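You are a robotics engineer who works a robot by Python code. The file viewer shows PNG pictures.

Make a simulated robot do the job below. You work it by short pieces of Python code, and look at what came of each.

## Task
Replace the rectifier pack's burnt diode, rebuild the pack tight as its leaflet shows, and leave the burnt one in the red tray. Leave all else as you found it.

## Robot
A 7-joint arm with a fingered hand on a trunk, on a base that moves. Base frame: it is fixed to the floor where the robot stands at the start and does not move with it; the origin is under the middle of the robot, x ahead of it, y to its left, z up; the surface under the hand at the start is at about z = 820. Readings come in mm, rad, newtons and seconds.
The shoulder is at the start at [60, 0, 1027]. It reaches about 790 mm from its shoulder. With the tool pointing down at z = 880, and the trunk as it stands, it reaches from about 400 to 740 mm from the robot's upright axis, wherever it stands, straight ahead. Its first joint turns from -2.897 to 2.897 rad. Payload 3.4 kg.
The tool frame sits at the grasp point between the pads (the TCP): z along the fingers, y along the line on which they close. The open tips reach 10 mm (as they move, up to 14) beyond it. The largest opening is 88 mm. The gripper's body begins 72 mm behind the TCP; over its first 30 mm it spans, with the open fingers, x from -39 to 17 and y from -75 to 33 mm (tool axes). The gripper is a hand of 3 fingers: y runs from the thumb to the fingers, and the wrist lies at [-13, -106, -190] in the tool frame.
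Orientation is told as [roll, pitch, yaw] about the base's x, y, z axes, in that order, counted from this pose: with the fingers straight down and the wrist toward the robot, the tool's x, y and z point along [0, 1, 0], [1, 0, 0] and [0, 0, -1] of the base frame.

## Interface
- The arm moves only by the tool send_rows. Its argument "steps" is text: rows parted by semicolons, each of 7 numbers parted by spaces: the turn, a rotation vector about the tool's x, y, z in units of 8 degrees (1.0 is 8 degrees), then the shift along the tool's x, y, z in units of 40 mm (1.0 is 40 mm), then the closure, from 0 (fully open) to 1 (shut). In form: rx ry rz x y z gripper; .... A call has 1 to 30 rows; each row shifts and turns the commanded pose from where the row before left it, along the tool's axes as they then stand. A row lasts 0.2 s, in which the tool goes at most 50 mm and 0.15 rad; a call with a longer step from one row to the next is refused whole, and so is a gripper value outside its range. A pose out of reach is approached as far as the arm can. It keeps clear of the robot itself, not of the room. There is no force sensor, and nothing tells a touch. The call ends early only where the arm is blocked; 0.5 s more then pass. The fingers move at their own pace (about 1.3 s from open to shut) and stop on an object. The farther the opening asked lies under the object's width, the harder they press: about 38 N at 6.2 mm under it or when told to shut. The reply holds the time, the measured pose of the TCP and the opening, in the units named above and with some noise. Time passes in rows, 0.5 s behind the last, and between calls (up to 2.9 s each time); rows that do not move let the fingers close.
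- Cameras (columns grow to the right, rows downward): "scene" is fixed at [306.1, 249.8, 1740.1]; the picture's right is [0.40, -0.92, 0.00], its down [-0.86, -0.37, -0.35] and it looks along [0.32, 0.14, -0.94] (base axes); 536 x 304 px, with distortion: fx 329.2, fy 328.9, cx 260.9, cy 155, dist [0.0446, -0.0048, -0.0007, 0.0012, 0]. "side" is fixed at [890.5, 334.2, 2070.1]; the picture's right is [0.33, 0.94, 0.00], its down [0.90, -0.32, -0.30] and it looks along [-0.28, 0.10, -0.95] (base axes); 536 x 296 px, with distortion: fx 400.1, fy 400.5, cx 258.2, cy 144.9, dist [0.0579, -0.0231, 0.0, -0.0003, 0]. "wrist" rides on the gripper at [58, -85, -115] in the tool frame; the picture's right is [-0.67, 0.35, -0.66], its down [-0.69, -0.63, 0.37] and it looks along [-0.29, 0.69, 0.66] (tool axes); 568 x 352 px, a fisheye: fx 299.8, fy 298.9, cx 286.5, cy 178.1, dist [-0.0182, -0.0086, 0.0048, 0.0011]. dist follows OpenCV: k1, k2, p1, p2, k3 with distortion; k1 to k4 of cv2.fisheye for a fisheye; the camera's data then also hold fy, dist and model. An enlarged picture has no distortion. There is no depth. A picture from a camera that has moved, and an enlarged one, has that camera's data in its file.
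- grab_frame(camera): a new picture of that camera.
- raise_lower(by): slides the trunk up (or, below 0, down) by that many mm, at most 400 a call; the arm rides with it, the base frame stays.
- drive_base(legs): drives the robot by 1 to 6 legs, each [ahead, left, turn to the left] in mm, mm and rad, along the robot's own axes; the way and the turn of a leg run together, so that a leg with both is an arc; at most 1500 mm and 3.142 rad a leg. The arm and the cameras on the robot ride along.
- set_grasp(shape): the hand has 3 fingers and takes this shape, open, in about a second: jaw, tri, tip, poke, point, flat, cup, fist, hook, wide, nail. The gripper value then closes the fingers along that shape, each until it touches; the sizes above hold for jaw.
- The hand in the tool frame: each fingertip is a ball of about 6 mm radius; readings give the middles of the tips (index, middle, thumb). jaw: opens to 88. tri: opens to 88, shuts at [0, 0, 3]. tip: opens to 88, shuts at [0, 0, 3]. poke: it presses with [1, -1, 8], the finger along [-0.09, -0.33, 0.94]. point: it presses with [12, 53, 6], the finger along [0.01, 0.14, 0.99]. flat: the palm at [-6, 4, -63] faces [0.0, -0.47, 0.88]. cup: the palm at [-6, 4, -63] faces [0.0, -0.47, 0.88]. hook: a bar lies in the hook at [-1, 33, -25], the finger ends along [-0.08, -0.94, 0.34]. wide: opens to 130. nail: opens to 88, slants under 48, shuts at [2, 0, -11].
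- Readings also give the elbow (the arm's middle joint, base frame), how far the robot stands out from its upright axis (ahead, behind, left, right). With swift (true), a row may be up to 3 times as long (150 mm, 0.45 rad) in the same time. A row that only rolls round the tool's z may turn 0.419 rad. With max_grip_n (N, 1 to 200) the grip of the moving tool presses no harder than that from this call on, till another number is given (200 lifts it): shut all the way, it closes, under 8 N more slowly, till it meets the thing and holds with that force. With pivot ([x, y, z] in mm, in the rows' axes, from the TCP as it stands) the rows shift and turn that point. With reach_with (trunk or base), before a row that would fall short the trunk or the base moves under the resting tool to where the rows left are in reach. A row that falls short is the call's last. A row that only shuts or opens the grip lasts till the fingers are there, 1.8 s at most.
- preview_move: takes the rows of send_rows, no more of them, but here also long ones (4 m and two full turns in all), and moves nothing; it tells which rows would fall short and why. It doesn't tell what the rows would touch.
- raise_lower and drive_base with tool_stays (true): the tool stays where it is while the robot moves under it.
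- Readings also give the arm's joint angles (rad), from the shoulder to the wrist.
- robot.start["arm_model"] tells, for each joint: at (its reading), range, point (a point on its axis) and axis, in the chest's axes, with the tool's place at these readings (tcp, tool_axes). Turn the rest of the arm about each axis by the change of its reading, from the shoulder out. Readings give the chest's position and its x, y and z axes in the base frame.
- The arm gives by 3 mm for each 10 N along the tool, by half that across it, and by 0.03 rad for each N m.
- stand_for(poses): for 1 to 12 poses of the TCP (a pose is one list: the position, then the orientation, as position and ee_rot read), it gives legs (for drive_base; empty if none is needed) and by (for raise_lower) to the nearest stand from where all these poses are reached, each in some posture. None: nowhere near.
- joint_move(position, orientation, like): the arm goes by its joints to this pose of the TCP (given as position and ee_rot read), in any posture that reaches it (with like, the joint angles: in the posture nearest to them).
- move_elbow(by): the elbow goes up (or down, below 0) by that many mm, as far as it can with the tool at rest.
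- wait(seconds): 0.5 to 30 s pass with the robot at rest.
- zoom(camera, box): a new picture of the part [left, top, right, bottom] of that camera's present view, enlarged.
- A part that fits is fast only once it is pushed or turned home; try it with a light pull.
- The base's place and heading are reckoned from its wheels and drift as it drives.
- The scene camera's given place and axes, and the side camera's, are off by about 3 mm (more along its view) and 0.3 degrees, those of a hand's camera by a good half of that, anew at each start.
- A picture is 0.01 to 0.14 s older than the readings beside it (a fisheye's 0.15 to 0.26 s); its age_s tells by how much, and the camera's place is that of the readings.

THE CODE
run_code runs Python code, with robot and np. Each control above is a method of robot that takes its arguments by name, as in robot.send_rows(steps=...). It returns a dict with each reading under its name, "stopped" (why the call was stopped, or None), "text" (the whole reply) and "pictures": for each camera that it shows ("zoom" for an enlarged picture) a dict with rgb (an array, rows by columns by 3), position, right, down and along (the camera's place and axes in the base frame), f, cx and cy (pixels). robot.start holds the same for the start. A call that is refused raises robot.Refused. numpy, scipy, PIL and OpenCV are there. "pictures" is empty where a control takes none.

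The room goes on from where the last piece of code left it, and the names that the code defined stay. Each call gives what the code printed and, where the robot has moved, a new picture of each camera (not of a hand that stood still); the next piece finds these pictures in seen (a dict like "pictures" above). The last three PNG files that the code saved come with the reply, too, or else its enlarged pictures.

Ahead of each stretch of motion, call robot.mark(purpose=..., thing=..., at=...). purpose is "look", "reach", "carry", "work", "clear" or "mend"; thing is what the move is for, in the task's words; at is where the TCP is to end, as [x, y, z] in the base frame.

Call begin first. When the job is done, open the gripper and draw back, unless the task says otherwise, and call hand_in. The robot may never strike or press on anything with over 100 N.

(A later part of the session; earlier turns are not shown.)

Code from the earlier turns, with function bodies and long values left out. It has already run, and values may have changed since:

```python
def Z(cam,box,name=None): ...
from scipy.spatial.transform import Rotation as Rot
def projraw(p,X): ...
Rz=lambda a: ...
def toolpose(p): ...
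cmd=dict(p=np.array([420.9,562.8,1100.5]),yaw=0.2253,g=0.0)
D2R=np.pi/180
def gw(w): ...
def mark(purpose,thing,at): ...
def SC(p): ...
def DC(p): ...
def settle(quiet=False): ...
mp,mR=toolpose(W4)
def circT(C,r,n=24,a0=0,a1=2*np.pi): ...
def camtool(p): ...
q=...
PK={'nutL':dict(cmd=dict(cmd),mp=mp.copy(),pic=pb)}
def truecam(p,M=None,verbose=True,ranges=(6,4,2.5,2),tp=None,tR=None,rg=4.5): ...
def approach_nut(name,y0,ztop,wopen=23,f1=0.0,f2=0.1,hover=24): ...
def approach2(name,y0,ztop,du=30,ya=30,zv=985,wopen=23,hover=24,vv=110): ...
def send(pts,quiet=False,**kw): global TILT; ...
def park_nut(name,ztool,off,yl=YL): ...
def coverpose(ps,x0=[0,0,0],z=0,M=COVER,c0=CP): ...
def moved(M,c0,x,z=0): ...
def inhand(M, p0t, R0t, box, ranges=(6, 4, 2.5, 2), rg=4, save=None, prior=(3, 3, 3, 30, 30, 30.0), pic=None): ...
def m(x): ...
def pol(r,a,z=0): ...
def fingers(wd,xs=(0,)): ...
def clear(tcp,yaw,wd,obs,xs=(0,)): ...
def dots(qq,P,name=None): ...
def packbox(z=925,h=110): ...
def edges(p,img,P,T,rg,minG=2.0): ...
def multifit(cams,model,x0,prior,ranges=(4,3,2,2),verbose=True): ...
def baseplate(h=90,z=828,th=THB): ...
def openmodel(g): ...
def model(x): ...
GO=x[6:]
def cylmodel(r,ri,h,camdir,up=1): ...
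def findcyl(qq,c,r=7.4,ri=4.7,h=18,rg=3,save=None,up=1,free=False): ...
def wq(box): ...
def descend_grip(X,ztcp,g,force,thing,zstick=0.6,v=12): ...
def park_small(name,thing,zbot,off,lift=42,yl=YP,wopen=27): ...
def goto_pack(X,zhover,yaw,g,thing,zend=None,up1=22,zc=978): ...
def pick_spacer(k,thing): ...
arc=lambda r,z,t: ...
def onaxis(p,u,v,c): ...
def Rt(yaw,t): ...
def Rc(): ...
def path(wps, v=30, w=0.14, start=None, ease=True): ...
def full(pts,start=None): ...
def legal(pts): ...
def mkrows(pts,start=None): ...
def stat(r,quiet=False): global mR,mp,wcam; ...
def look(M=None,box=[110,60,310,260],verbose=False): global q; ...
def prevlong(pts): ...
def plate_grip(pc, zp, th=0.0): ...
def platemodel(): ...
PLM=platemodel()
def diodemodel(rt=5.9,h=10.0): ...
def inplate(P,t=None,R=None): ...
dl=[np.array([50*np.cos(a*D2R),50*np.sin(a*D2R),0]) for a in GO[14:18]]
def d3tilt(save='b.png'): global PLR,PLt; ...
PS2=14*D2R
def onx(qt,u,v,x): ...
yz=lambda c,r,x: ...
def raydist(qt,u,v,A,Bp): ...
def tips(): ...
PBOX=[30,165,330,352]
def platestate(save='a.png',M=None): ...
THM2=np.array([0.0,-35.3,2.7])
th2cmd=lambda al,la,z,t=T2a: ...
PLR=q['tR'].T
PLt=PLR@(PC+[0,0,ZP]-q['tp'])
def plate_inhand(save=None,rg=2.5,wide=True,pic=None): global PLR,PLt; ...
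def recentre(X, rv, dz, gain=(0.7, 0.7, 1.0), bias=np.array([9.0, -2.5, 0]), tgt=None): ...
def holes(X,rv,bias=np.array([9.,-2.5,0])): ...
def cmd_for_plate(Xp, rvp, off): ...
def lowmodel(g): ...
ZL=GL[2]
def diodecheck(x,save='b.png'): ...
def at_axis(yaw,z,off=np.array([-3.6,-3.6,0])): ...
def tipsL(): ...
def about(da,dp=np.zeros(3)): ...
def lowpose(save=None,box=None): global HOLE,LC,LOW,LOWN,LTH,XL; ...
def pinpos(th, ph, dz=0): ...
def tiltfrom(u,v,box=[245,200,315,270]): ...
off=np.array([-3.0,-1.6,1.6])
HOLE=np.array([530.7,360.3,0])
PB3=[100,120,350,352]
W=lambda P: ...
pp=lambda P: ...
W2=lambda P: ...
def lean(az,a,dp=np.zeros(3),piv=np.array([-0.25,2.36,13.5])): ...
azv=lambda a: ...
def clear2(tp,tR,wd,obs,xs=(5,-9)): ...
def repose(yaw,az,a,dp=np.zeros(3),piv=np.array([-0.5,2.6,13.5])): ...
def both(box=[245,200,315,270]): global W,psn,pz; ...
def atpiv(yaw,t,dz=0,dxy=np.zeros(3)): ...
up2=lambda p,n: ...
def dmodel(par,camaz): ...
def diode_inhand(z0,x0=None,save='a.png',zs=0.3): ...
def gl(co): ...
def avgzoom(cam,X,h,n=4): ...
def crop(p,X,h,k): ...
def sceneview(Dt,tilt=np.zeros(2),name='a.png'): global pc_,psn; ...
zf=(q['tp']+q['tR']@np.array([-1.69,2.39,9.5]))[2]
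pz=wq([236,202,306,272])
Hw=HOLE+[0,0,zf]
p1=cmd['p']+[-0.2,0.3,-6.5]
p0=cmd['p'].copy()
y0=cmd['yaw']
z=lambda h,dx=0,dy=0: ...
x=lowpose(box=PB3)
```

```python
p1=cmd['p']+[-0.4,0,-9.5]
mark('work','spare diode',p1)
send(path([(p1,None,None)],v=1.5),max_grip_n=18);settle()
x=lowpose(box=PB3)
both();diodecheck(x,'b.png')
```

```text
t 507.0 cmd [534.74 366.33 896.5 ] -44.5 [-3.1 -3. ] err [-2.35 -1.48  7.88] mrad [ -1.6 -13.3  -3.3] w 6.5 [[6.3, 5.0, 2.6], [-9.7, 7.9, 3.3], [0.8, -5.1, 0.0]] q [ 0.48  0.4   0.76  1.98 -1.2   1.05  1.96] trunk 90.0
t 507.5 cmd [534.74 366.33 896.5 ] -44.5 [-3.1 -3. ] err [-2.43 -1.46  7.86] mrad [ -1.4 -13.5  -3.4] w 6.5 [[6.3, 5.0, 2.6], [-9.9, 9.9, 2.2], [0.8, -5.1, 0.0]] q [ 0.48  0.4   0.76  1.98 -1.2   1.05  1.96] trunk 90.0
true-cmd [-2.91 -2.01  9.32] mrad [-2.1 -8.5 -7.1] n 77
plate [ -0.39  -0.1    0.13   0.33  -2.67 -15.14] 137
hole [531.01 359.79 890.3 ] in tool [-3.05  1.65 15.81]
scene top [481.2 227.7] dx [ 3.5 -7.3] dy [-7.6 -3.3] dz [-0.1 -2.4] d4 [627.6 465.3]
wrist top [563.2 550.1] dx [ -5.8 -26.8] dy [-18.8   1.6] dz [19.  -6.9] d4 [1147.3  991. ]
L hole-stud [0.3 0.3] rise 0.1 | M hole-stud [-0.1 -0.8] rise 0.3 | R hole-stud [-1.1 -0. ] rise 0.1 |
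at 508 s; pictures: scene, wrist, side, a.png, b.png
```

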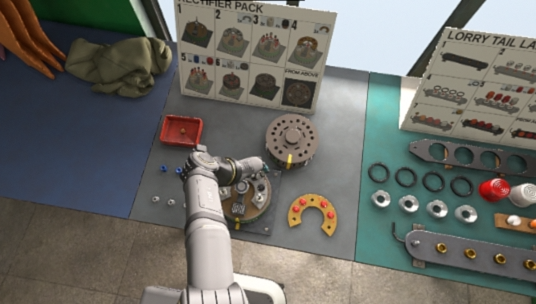

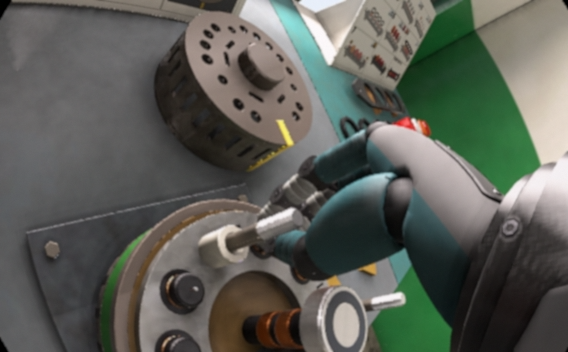

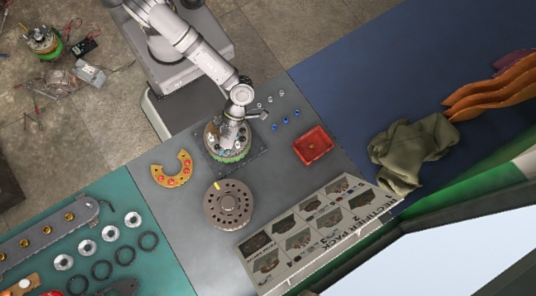

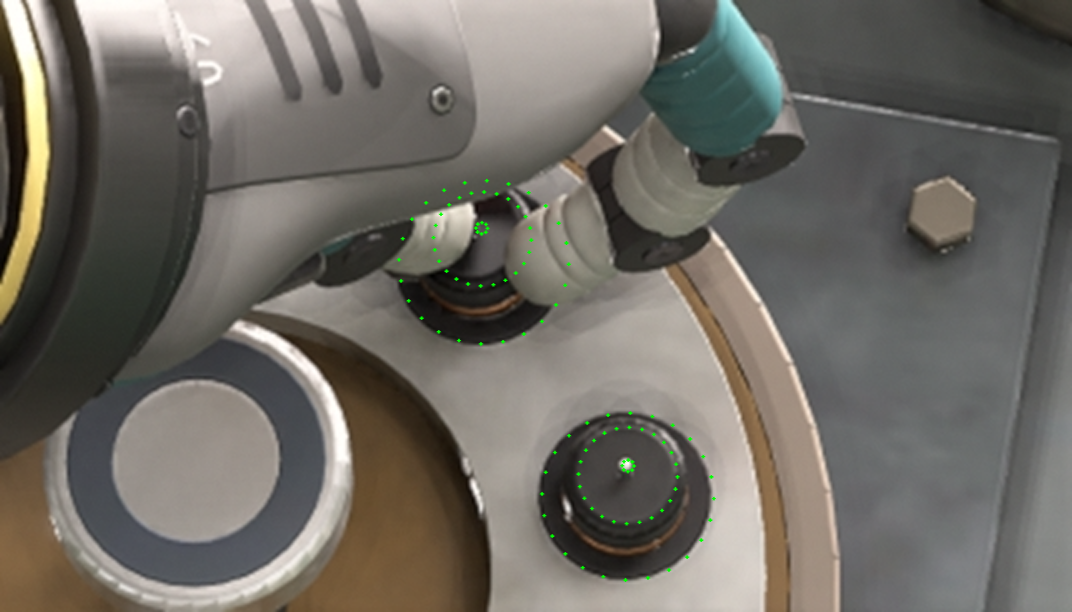

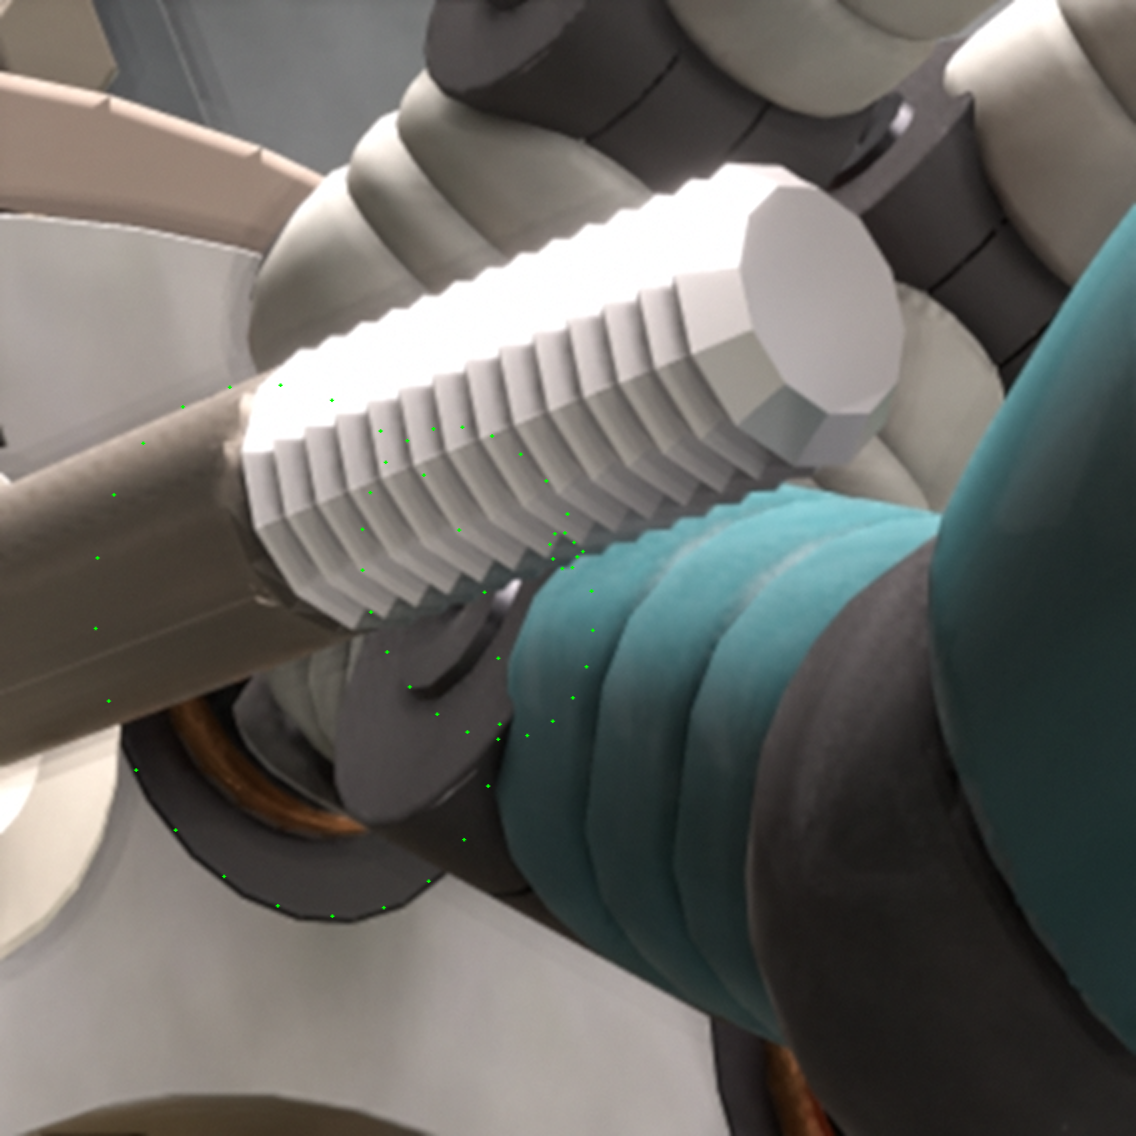

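```python
p0=cmd['p'].copy()
mark('work','spare diode',z(894.5))
send([(z(895.5),y0,gw(3)),(z(894.5),y0,gw(3)),(z(894.5),y0,gw(3))],max_grip_n=18)
x=lowpose(box=PB3);diodecheck(x,'c.png')
pr=z(900.6,-1.0,-1.3)
send([(z(898),y0,gw(3)),(z(902),y0,gw(3)),(z(905),y0,gw(3)),(z(905.5,-0.4,-0.5),y0,gw(19)),(z(905.5,-0.4,-0.5),y0,gw(19.0)),(z(903,-0.9,-1.1),y0,gw(19)),(pr,y0,gw(19))],max_grip_n=8)
x=lowpose(box=PB3)
both();diodecheck(x,'b.png')
```

```text
t 508.3 cmd [534.74 366.33 894.5 ] -44.5 [-3.1 -3. ] err [-2.52 -1.41  9.54] mrad [ -1.8 -15.   -3.8] w 6.5 [[6.3, 5.0, 2.6], [-9.9, 9.9, 2.2], [0.8, -5.1, 0.0]] q [ 0.47  0.41  0.76  1.97 -1.2   1.05  1.96] trunk 90.0
true-cmd [-2.99 -1.97 11.09] mrad [-1.6 -9.7 -6.9] n 78
plate [ -0.38  -0.09   0.07   0.33  -1.93 -14.34] 136
hole [531.03 359.83 890.19] in tool [-3.    1.71 15.69]
L hole-stud [0.2 0.3] rise 0.0 | M hole-stud [-0.1 -0.7] rise 0.2 | R hole-stud [-1.1 -0. ] rise 0.0 | 
t 510.6 cmd [533.74 365.03 900.6 ] -44.5 [-3.1 -3. ] err [-2.25 -4.   -0.12] mrad [-1.7 -3.4 -4.6] w 18.9 [[5.3, 14.8, 3.7], [-10.1, 15.2, 3.8], [0.3, -17.6, 1.4]] q [ 0.47  0.4   0.75  1.98 -1.2   1.05  1.96] trunk 90.0
true-cmd [-2.87 -2.05  2.9 ] mrad [-0.8  0.3 -7.3] n 74
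plate [ -0.31  -0.11  -0.11   3.05  -5.76 -12.24] 119
hole [531.13 359.91 890.17] in tool [-1.28  1.61 13.52]
scene top [480.9 227.2] dx [ 3.4 -7.3] dy [-7.6 -3.3] dz [-0.1 -2.3] d4 [627.9 464.6]
wrist top [571.8 509.8] dx [ -5.7 -27.2] dy [-19.    1.5] dz [19.4 -6.8] d4 [1157.4  958.4]
L hole-stud [0.2 0.2] rise -0.1 | M hole-stud [-0.  -0.7] rise 0.2 | R hole-stud [-0.9 -0.1] rise -0.3 |
at 511 s; pictures: scene, wrist, side, c.png, a.png, b.png
```

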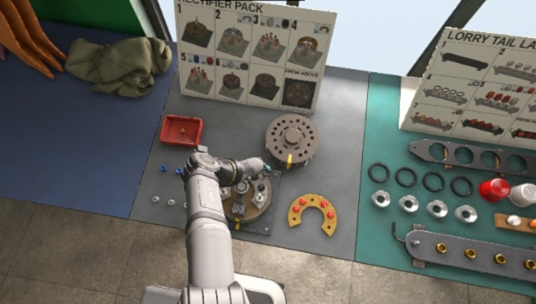

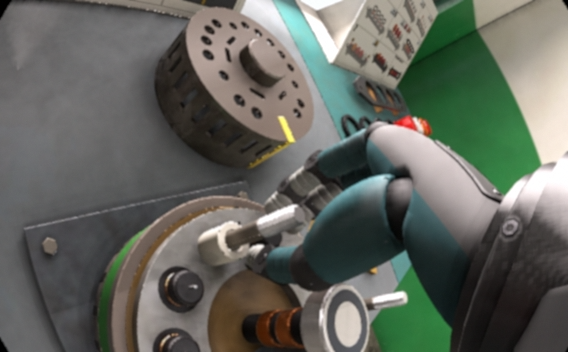

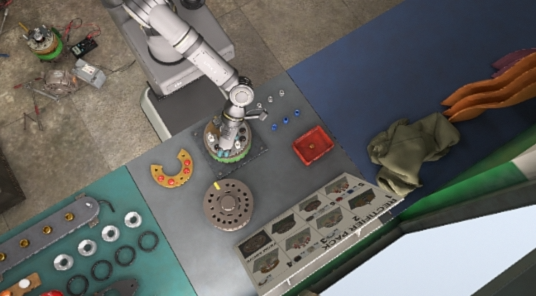

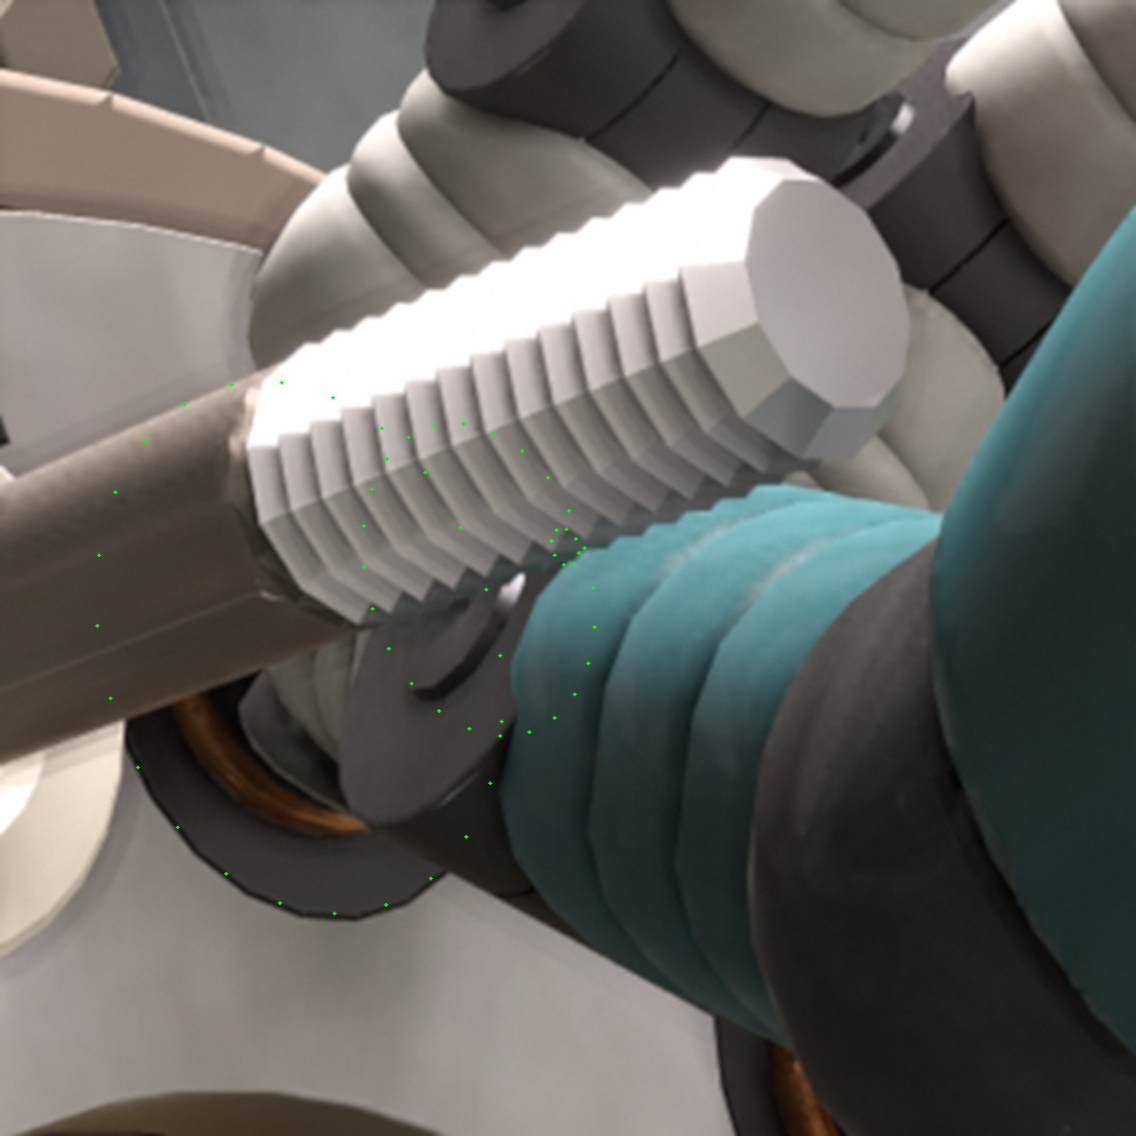

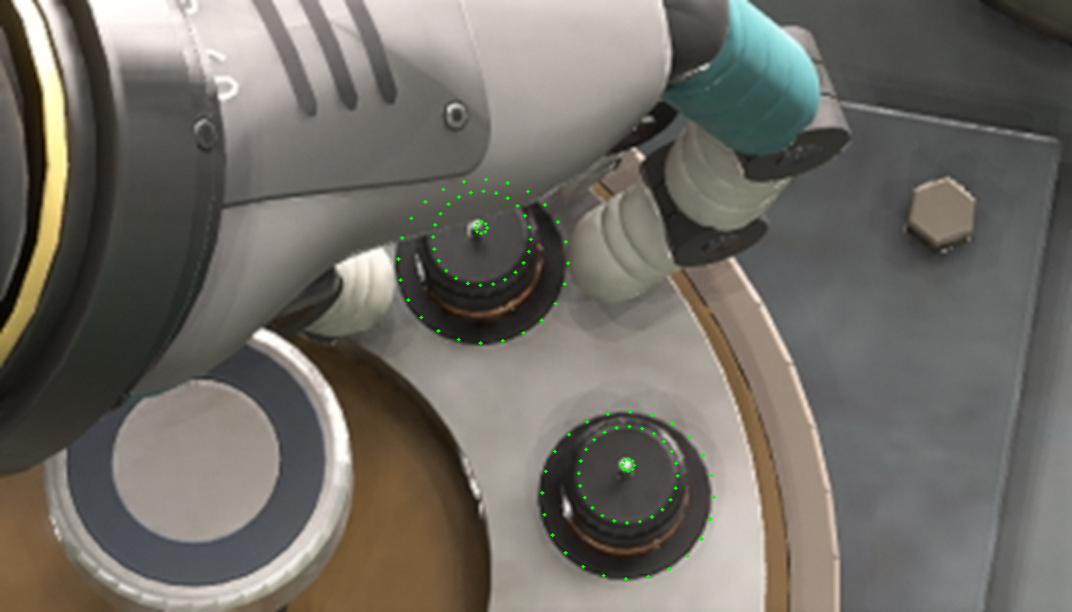

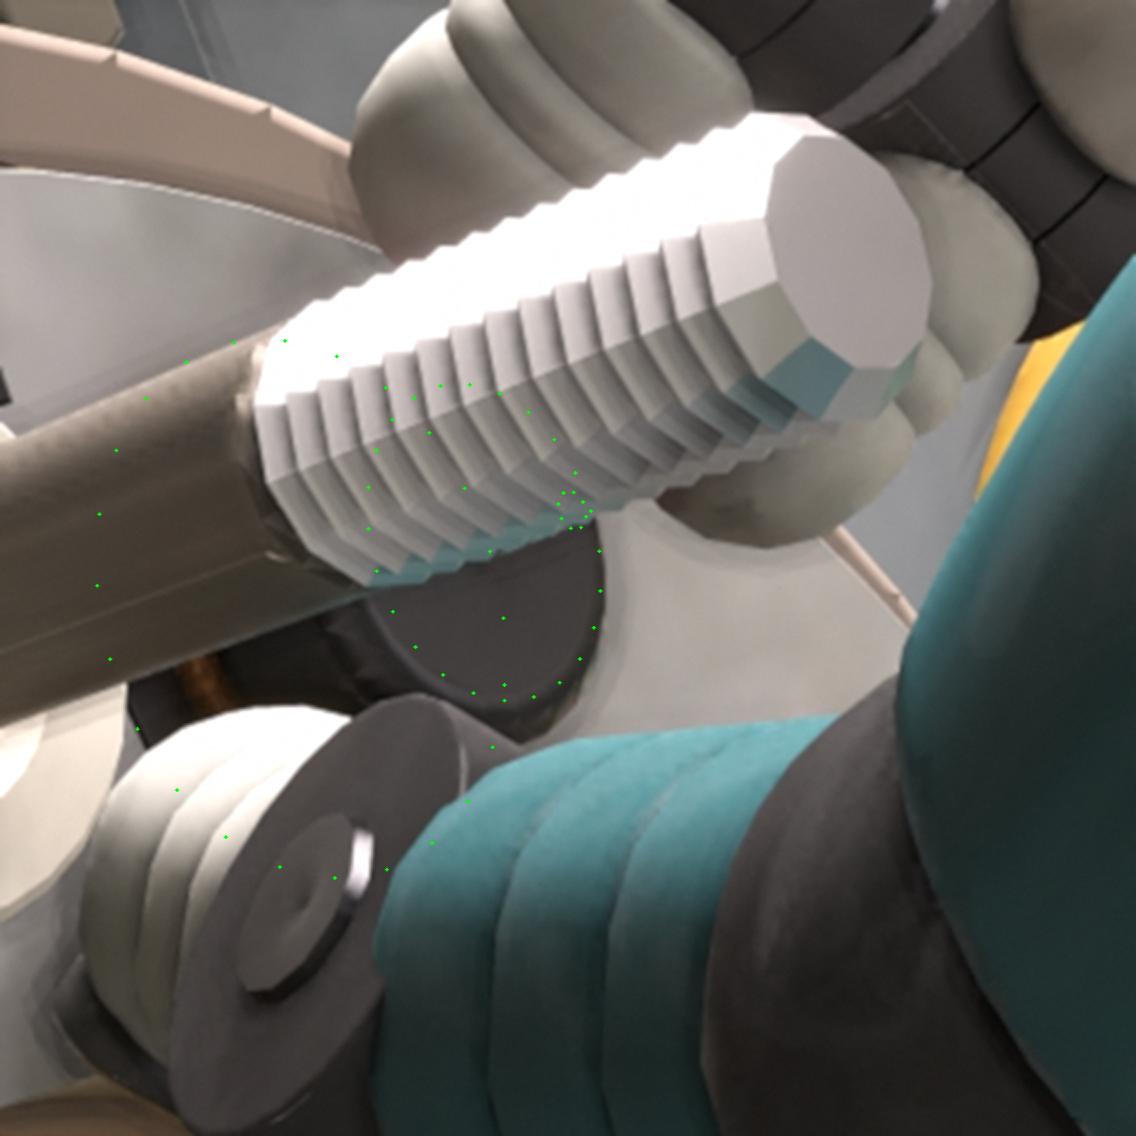

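```python
p0=cmd['p'].copy()
mark('work','spare diode',z(903))
send([(z(899),y0,gw(19)),(z(899),y0,gw(3)),(z(900.5),y0,gw(3)),(z(902),y0,gw(3)),(z(903.6),y0,gw(3))],max_grip_n=8);settle()
x=lowpose(box=PB3)
both();diodecheck(x,'b.png')
```

```text
t 512.4 cmd [533.74 365.03 903.6 ] -44.5 [-3.1 -3. ] err [-3.03 -3.74  0.05] mrad [-1.3 -3.5 -3.6] w 9.4 [[5.9, 10.4, 2.0], [-8.9, 9.4, 2.7], [0.6, -10.6, 2.0]] q [ 0.48  0.4   0.75  1.99 -1.19  1.04  1.95] trunk 90.0
t 512.9 cmd [533.74 365.03 903.6 ] -44.5 [-3.1 -3. ] err [-2.91 -3.77  0.18] mrad [-1.6 -3.7 -3.6] w 9.4 [[5.9, 10.4, 2.0], [-8.9, 9.4, 2.7], [0.6, -10.6, 2.0]] q [ 0.48  0.4   0.75  1.99 -1.19  1.04  1.95] trunk 90.0
true-cmd [-3.43 -3.09 -0.21] mrad [-0.4 -0.7 -7.1] n 79
plate [ -0.45  -0.49   1.14   6.93 -26.12  -6.34] 124
hole [531.06 359.82 892.35] in tool [-0.4   1.41 11.18]
scene top [480.5 225.2] dx [ 3.4 -7.4] dy [-7.6 -3.2] dz [-0.2 -2.2] d4 [629.3 463.3]
wrist top [597.7 490. ] dx [ -5.6 -27.6] dy [-19.    1.5] dz [19.9 -6.4] d4 [1178.9  943.4]
L hole-stud [-0.1 -0.3] rise 0.8 | M hole-stud [-0.2 -0.8] rise 2.5 | R hole-stud [-0.6 -0.4] rise 0.7 |
at 513 s; pictures: scene, wrist, side, a.png, b.png
```

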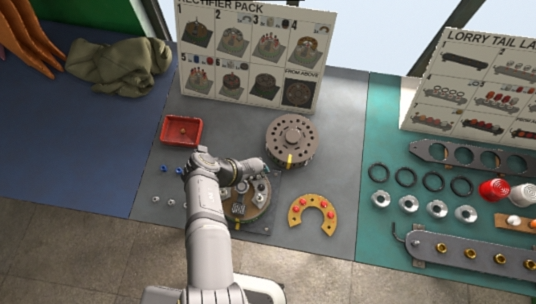

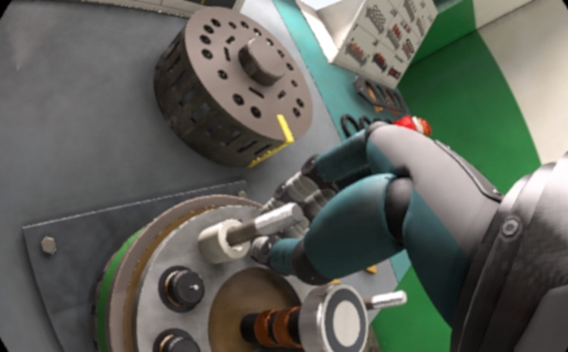

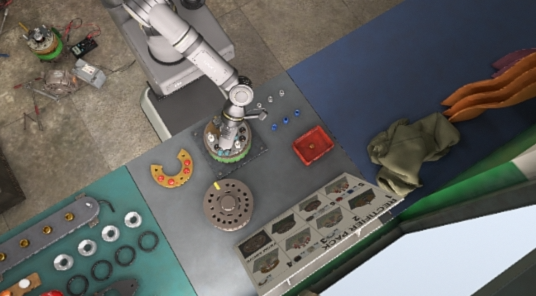

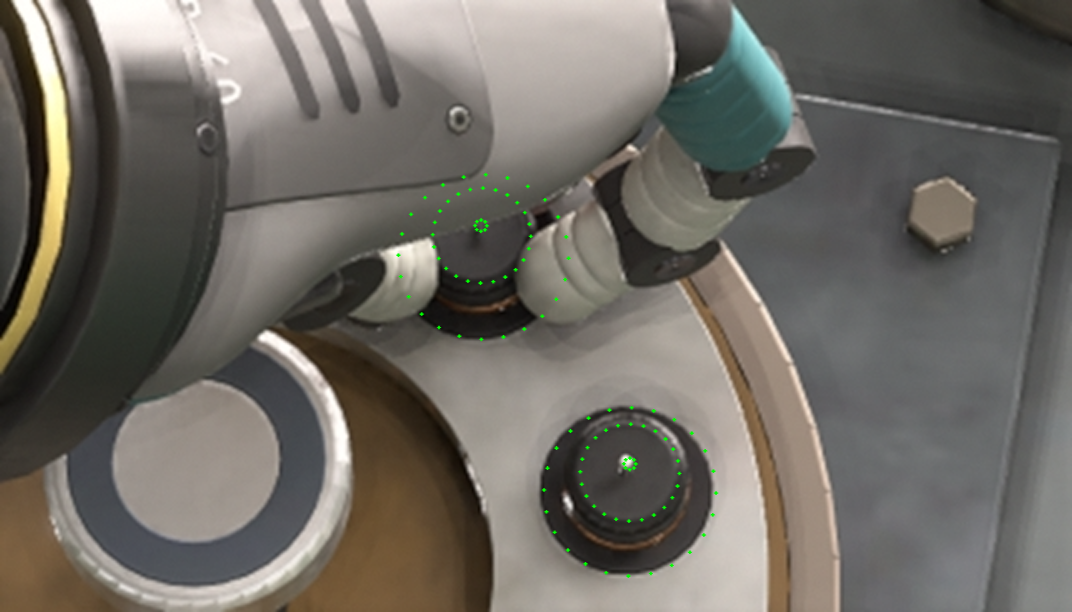

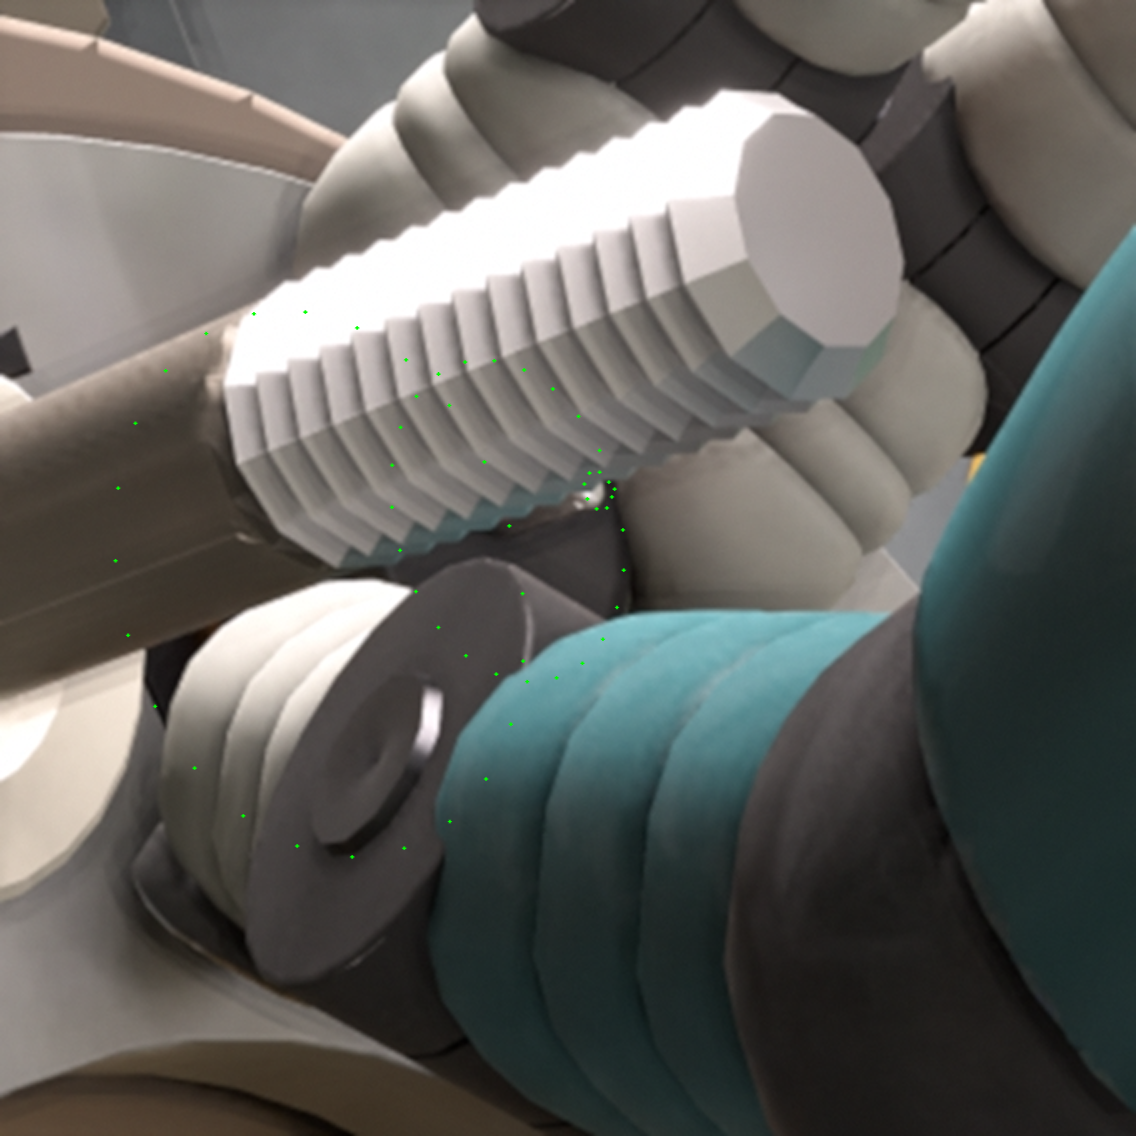

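```python
mark('clear','spare diode',z(899))
send([(z(901.5,0,0.2),y0,gw(3)),(z(899.5,0,0.4),y0,gw(3)),(z(898.3,0,0.4),y0,gw(3)),(z(898.3,0,0.4),y0,gw(3)),(z(898.3,0,0.4),y0,gw(18.5))],max_grip_n=8)
x=lowpose(box=PB3)
both();diodecheck(x,'b.png')
print(PK['plate'],PBOX,PLt,PLR,THM2,PS2,off,GO,dl)
```

```text
t 514.9 cmd [533.74 365.43 898.3 ] -44.5 [-3.1 -3. ] err [-3.28 -4.23  1.84] mrad [-0.1 -5.  -4.6] w 17.6 [[5.6, 15.2, 3.5], [-8.9, 12.2, 2.7], [-0.4, -14.2, 1.3]] q [ 0.5   0.41  0.78  1.99 -1.21  1.05  1.96] trunk 90.0
true-cmd [-3.68 -2.98  2.18] mrad [ 1.6 -0.4 -6.2] n 69
plate [-0.81 -0.16 -0.1   5.83 -2.68 -3.27] 117
hole [530.75 360.29 889.99] in tool [-0.52  1.45 10.62]
scene top [477.2 229. ] dx [ 3.4 -7.3] dy [-7.6 -3.2] dz [-0.1 -2.4] d4 [626.3 465.1]
wrist top [607.4 478.3] dx [ -6.1 -27.5] dy [-19.1   1.6] dz [19.8 -7.1] d4 [1199.8  929.3]
L hole-stud [-0.7 -0.1] rise 0.1 | M hole-stud [-0.7 -0.3] rise 0.1 | R hole-stud [-1.  -0.1] rise -0.4 | 
{'cmd': {'p': array([568.41, 192.35, 827.94]), 'yaw': np.float64(0.2513782946405997), 'g': 0.28409090909090906, 't': array([ 0.04, -0.03])}, 'mp': array([566.04, 190.12, 829.28]), 'mR': array([[-0.25,  0.97, -0.02],
       [ 0.97,  0.25, -0.04],
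       [-0.03, -0.02, -1.  ]]), 'PLt': array([  3.1 , -64.16,   3.86]), 'PLR': array([[-0.3 ,  0.95, -0.04],
       [ 0.95,  0.3 , -0.03],
       [-0.02, -0.04, -1.  ]]), 'X': array([503.12, 176.8 , 826.84]), 'R': array([[ 1.  ,  0.05, -0.  ],
       [-0.05,  1.  , -0.01],
       [ 0.  ,  0.01,  1.  ]])} [30, 165, 330, 352] [  3.1  -64.16   3.86] [[-0.3   0.95 -0.04]
 [ 0.95  0.3  -0.03]
 [-0.02 -0.04 -1.  ]] [  0.  -35.3   2.7] 0.24434609527920614 [-3.  -1.6  1.6] [941.94 916.45 947.2   65.88  32.84  10.35   9.51  14.66   3.07  91.59
 828.19   0.82   0.37   0.1   88.22  56.29 -14.89 -54.99] [array([ 1.55, 49.98,  0.  ]), array([27.75, 41.59,  0.  ]), array([ 48.32, -12.85,   0.  ]), array([ 28.68, -40.95,   0.  ])]
at 515 s; pictures: scene, wrist, side, a.png, b.png
```

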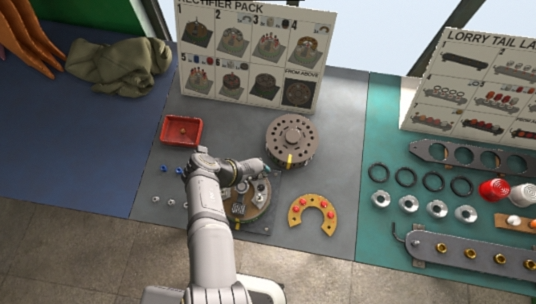

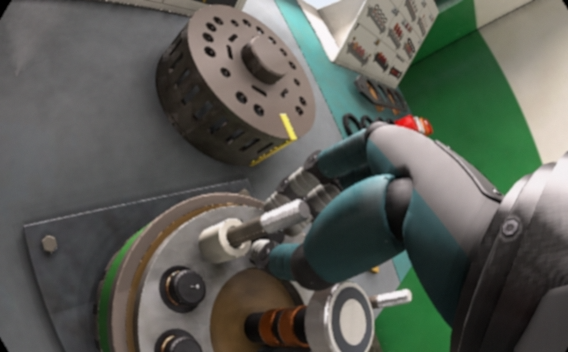

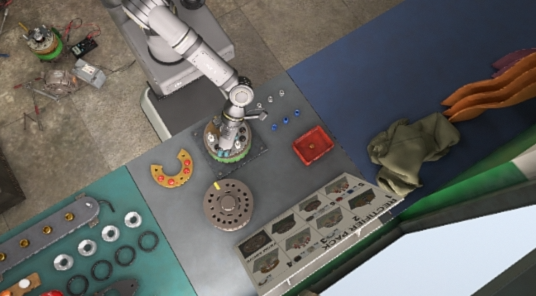

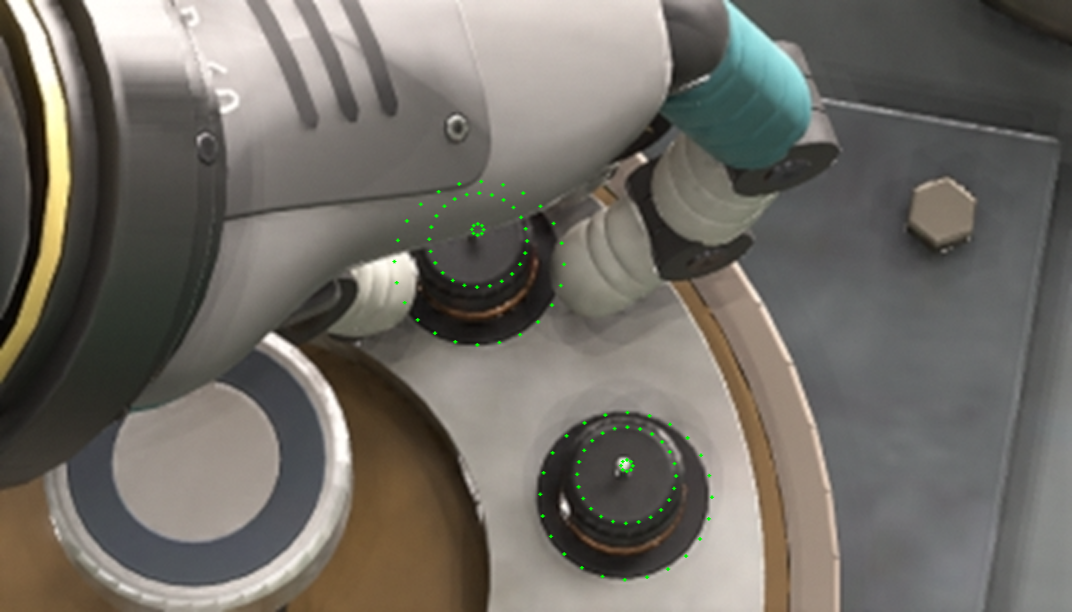

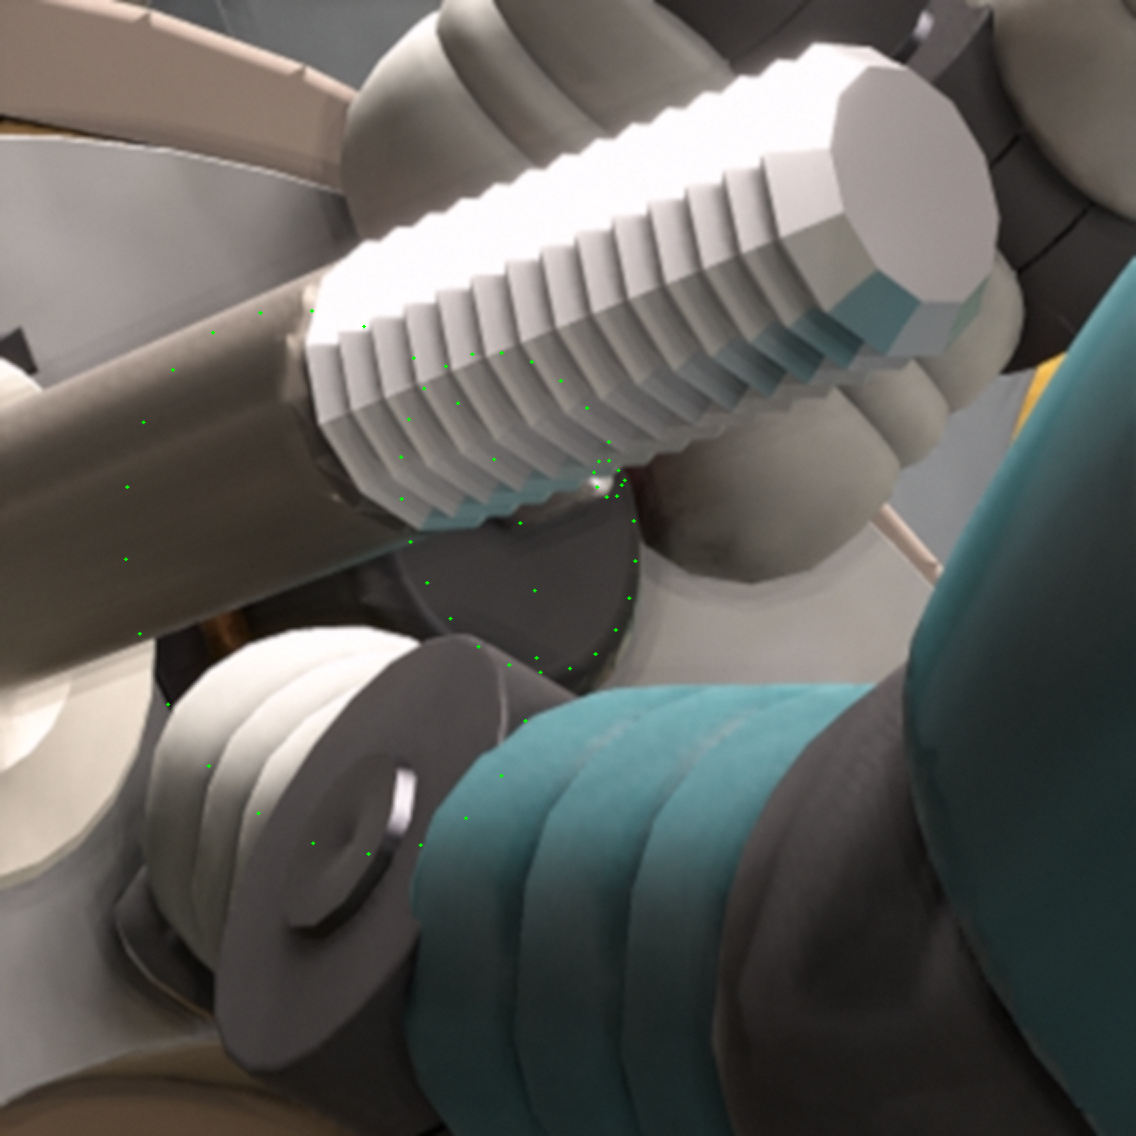

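```python
Xb=np.array([503.12,176.8,828.2])
cs=SC(avgzoom('scene',Xb,26));cd=DC(avgzoom('side',Xb,26))
def mpl(x):
    R=Rot.from_rotvec([0,0,x[3]/1000]).as_matrix();m=(PLM[0]@R.T+Xb+x[:3],PLM[1]@R.T);return [m,m]
xb=multifit([cs,cd],mpl,np.array([0,0,0,-52.]),np.array([3,3,2,60.]),ranges=(6,4,3,2,2))
PB_=Xb+xb[:3];THB_=xb[3]/1000;print(PB_,THB_)
Rb=Rz(THB_);dm=diodemodel()
Pall=np.vstack([mpl(xb)[0][0]]+[(np.vstack([dm[0][0],dm[1][0]])+d_)@Rb.T+PB_ for d_ in dl])
dots(cs,Pall,'a.png');dots(cd,Pall,'b.png')
```

```text
multifit [  0.2    0.02   0.07 -55.08] [(257, 260), (239, 260)] med 0.26
[503.32 176.82 828.27] -0.05507879837053573
at 515 s; pictures: a.png, b.png
```

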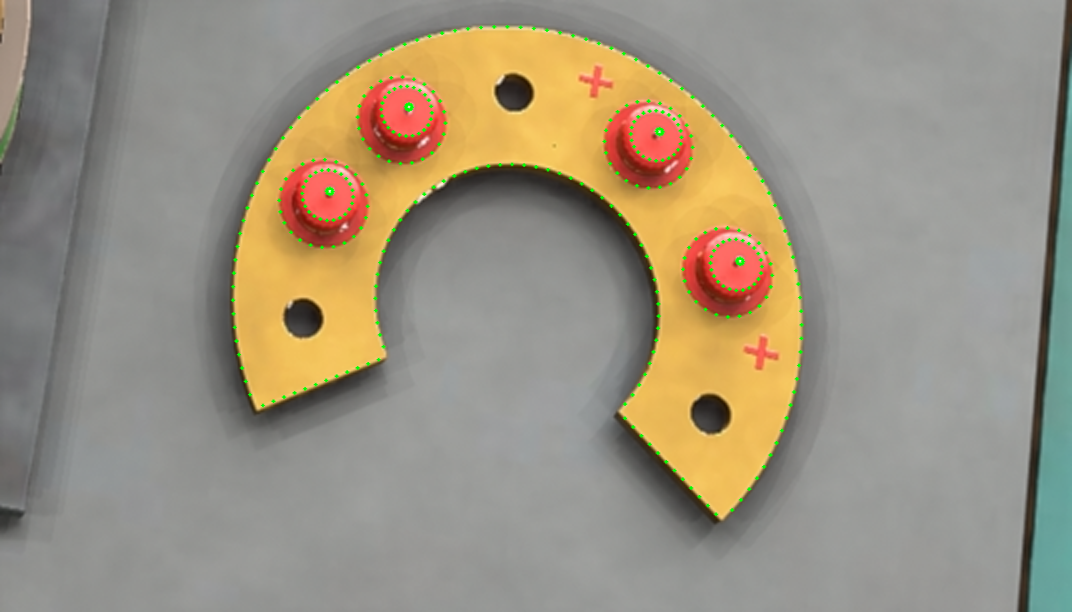

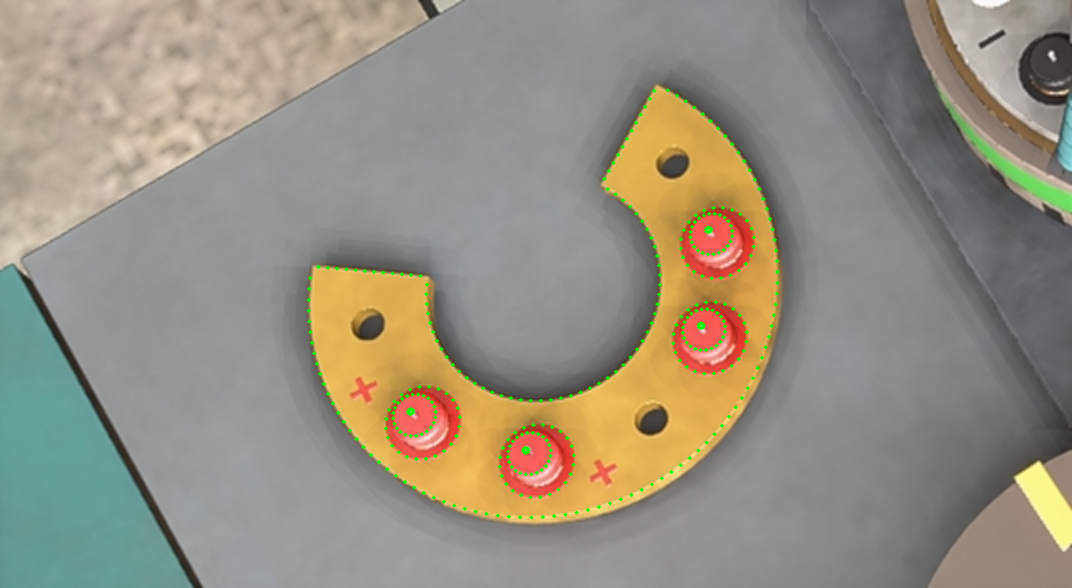

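```python
YP=THB_+17*D2R;TPk=np.array([0.012,0.0])
PIN=np.array([2.6,-62.0,0.])
tpk=PB_*[1,1,0]-Rt(YP,TPk)@PIN*[1,1,0];ck=tpk+[2.8,2.8,0];print(tpk,ck)
p0=cmd['p'].copy()
wps=[(p0+[0.5,-0.7,14],None,None,8,[-0.03,-0.035]),(p0+[3,-3,45],None,None,16,[0,0]),(np.array([545,345,975.]),-35*D2R,None,26),(np.array([565,262,955.]),-8*D2R,gw(60),30),(ck+[0,8,900],YP,None,30,TPk),(ck+[0,0,875],None,None,22),(ck+[0,0,853],None,None,14)]
pts=path(wps);print(len(pts),prevlong(pts))
mark('reach','upper plate',ck+[0,0,828])
send(pts,max_grip_n=12);settle()
def benchplate(save='a.png'):
    global PLt,PLR,q
    pw=Z('wrist',PBOX);tp,tR=toolpose(pw);M=(PLM[0]@Rb.T+PB_,PLM[1]@Rb.T)
    q=truecam(pw,M,verbose=False);q['pw']=pw
    PLR=q['tR'].T@Rb;PLt=q['tR'].T@(PB_-q['tp'])
    print('true-cmd',q['tp']-cmd['p'],'read-cmd',tp-cmd['p'],'mrad',Rot.from_matrix(q['tR']@Rc().T).as_rotvec()*1000,'n',q['ninl'],'centre in tool',PLt)
    dots(q,M[0],save)
benchplate()
def diodezoom(i,name,t=None,R=None):
    pr=robot.grab_frame(camera='wrist')['pictures']['wrist'];u,v=projraw(pr,mp+mR@inplate(dl[i]+[0,0,5]))
    pz=Z('wrist',[int(u-30),int(v-30),int(u+30),int(min(v+30,352))]);qt=camtool(pz)
    dots(qt,np.vstack([inplate(m[0]+dl[i]) for m in diodemodel()]),name);print(u,v)
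diodezoom(2,'b.png');diodezoom(1,'c.png')
```

```text
[564.14 189.13   0.  ] [566.94 191.93   0.  ]
16 every row is in reach
t 519.4 cmd [566.94 191.93 853.  ] 13.8 [0.7 0. ] err [-2.97 -2.48  1.65] mrad [4.2 4.2 3.7] w 61.6 [[5.4, 34.7, 4.1], [-10.6, 35.2, 2.9], [0.0, -37.1, 2.7]] q [ 1.42  0.71  0.98  1.92 -0.57  0.3  -0.23] trunk 90.0
t 519.9 cmd [566.94 191.93 853.  ] 13.8 [0.7 0. ] err [-2.75 -2.39  2.06] mrad [4.1 4.1 3.8] w 61.6 [[5.4, 34.7, 4.1], [-10.6, 35.2, 2.9], [0.0, -37.1, 2.7]] q [ 1.42  0.71  0.98  1.92 -0.57  0.3  -0.23] trunk 90.0
true-cmd [-3.37 -2.43  0.67] read-cmd [-2.75 -2.39  2.06] mrad [-7.48  6.44  2.64] n 210 centre in tool [  2.41 -61.    26.61]
266.0569574287767 292.3194617351796
182.37495473001712 231.95901651365725
at 520 s; pictures: scene, wrist, side, a.png, b.png, c.png
```

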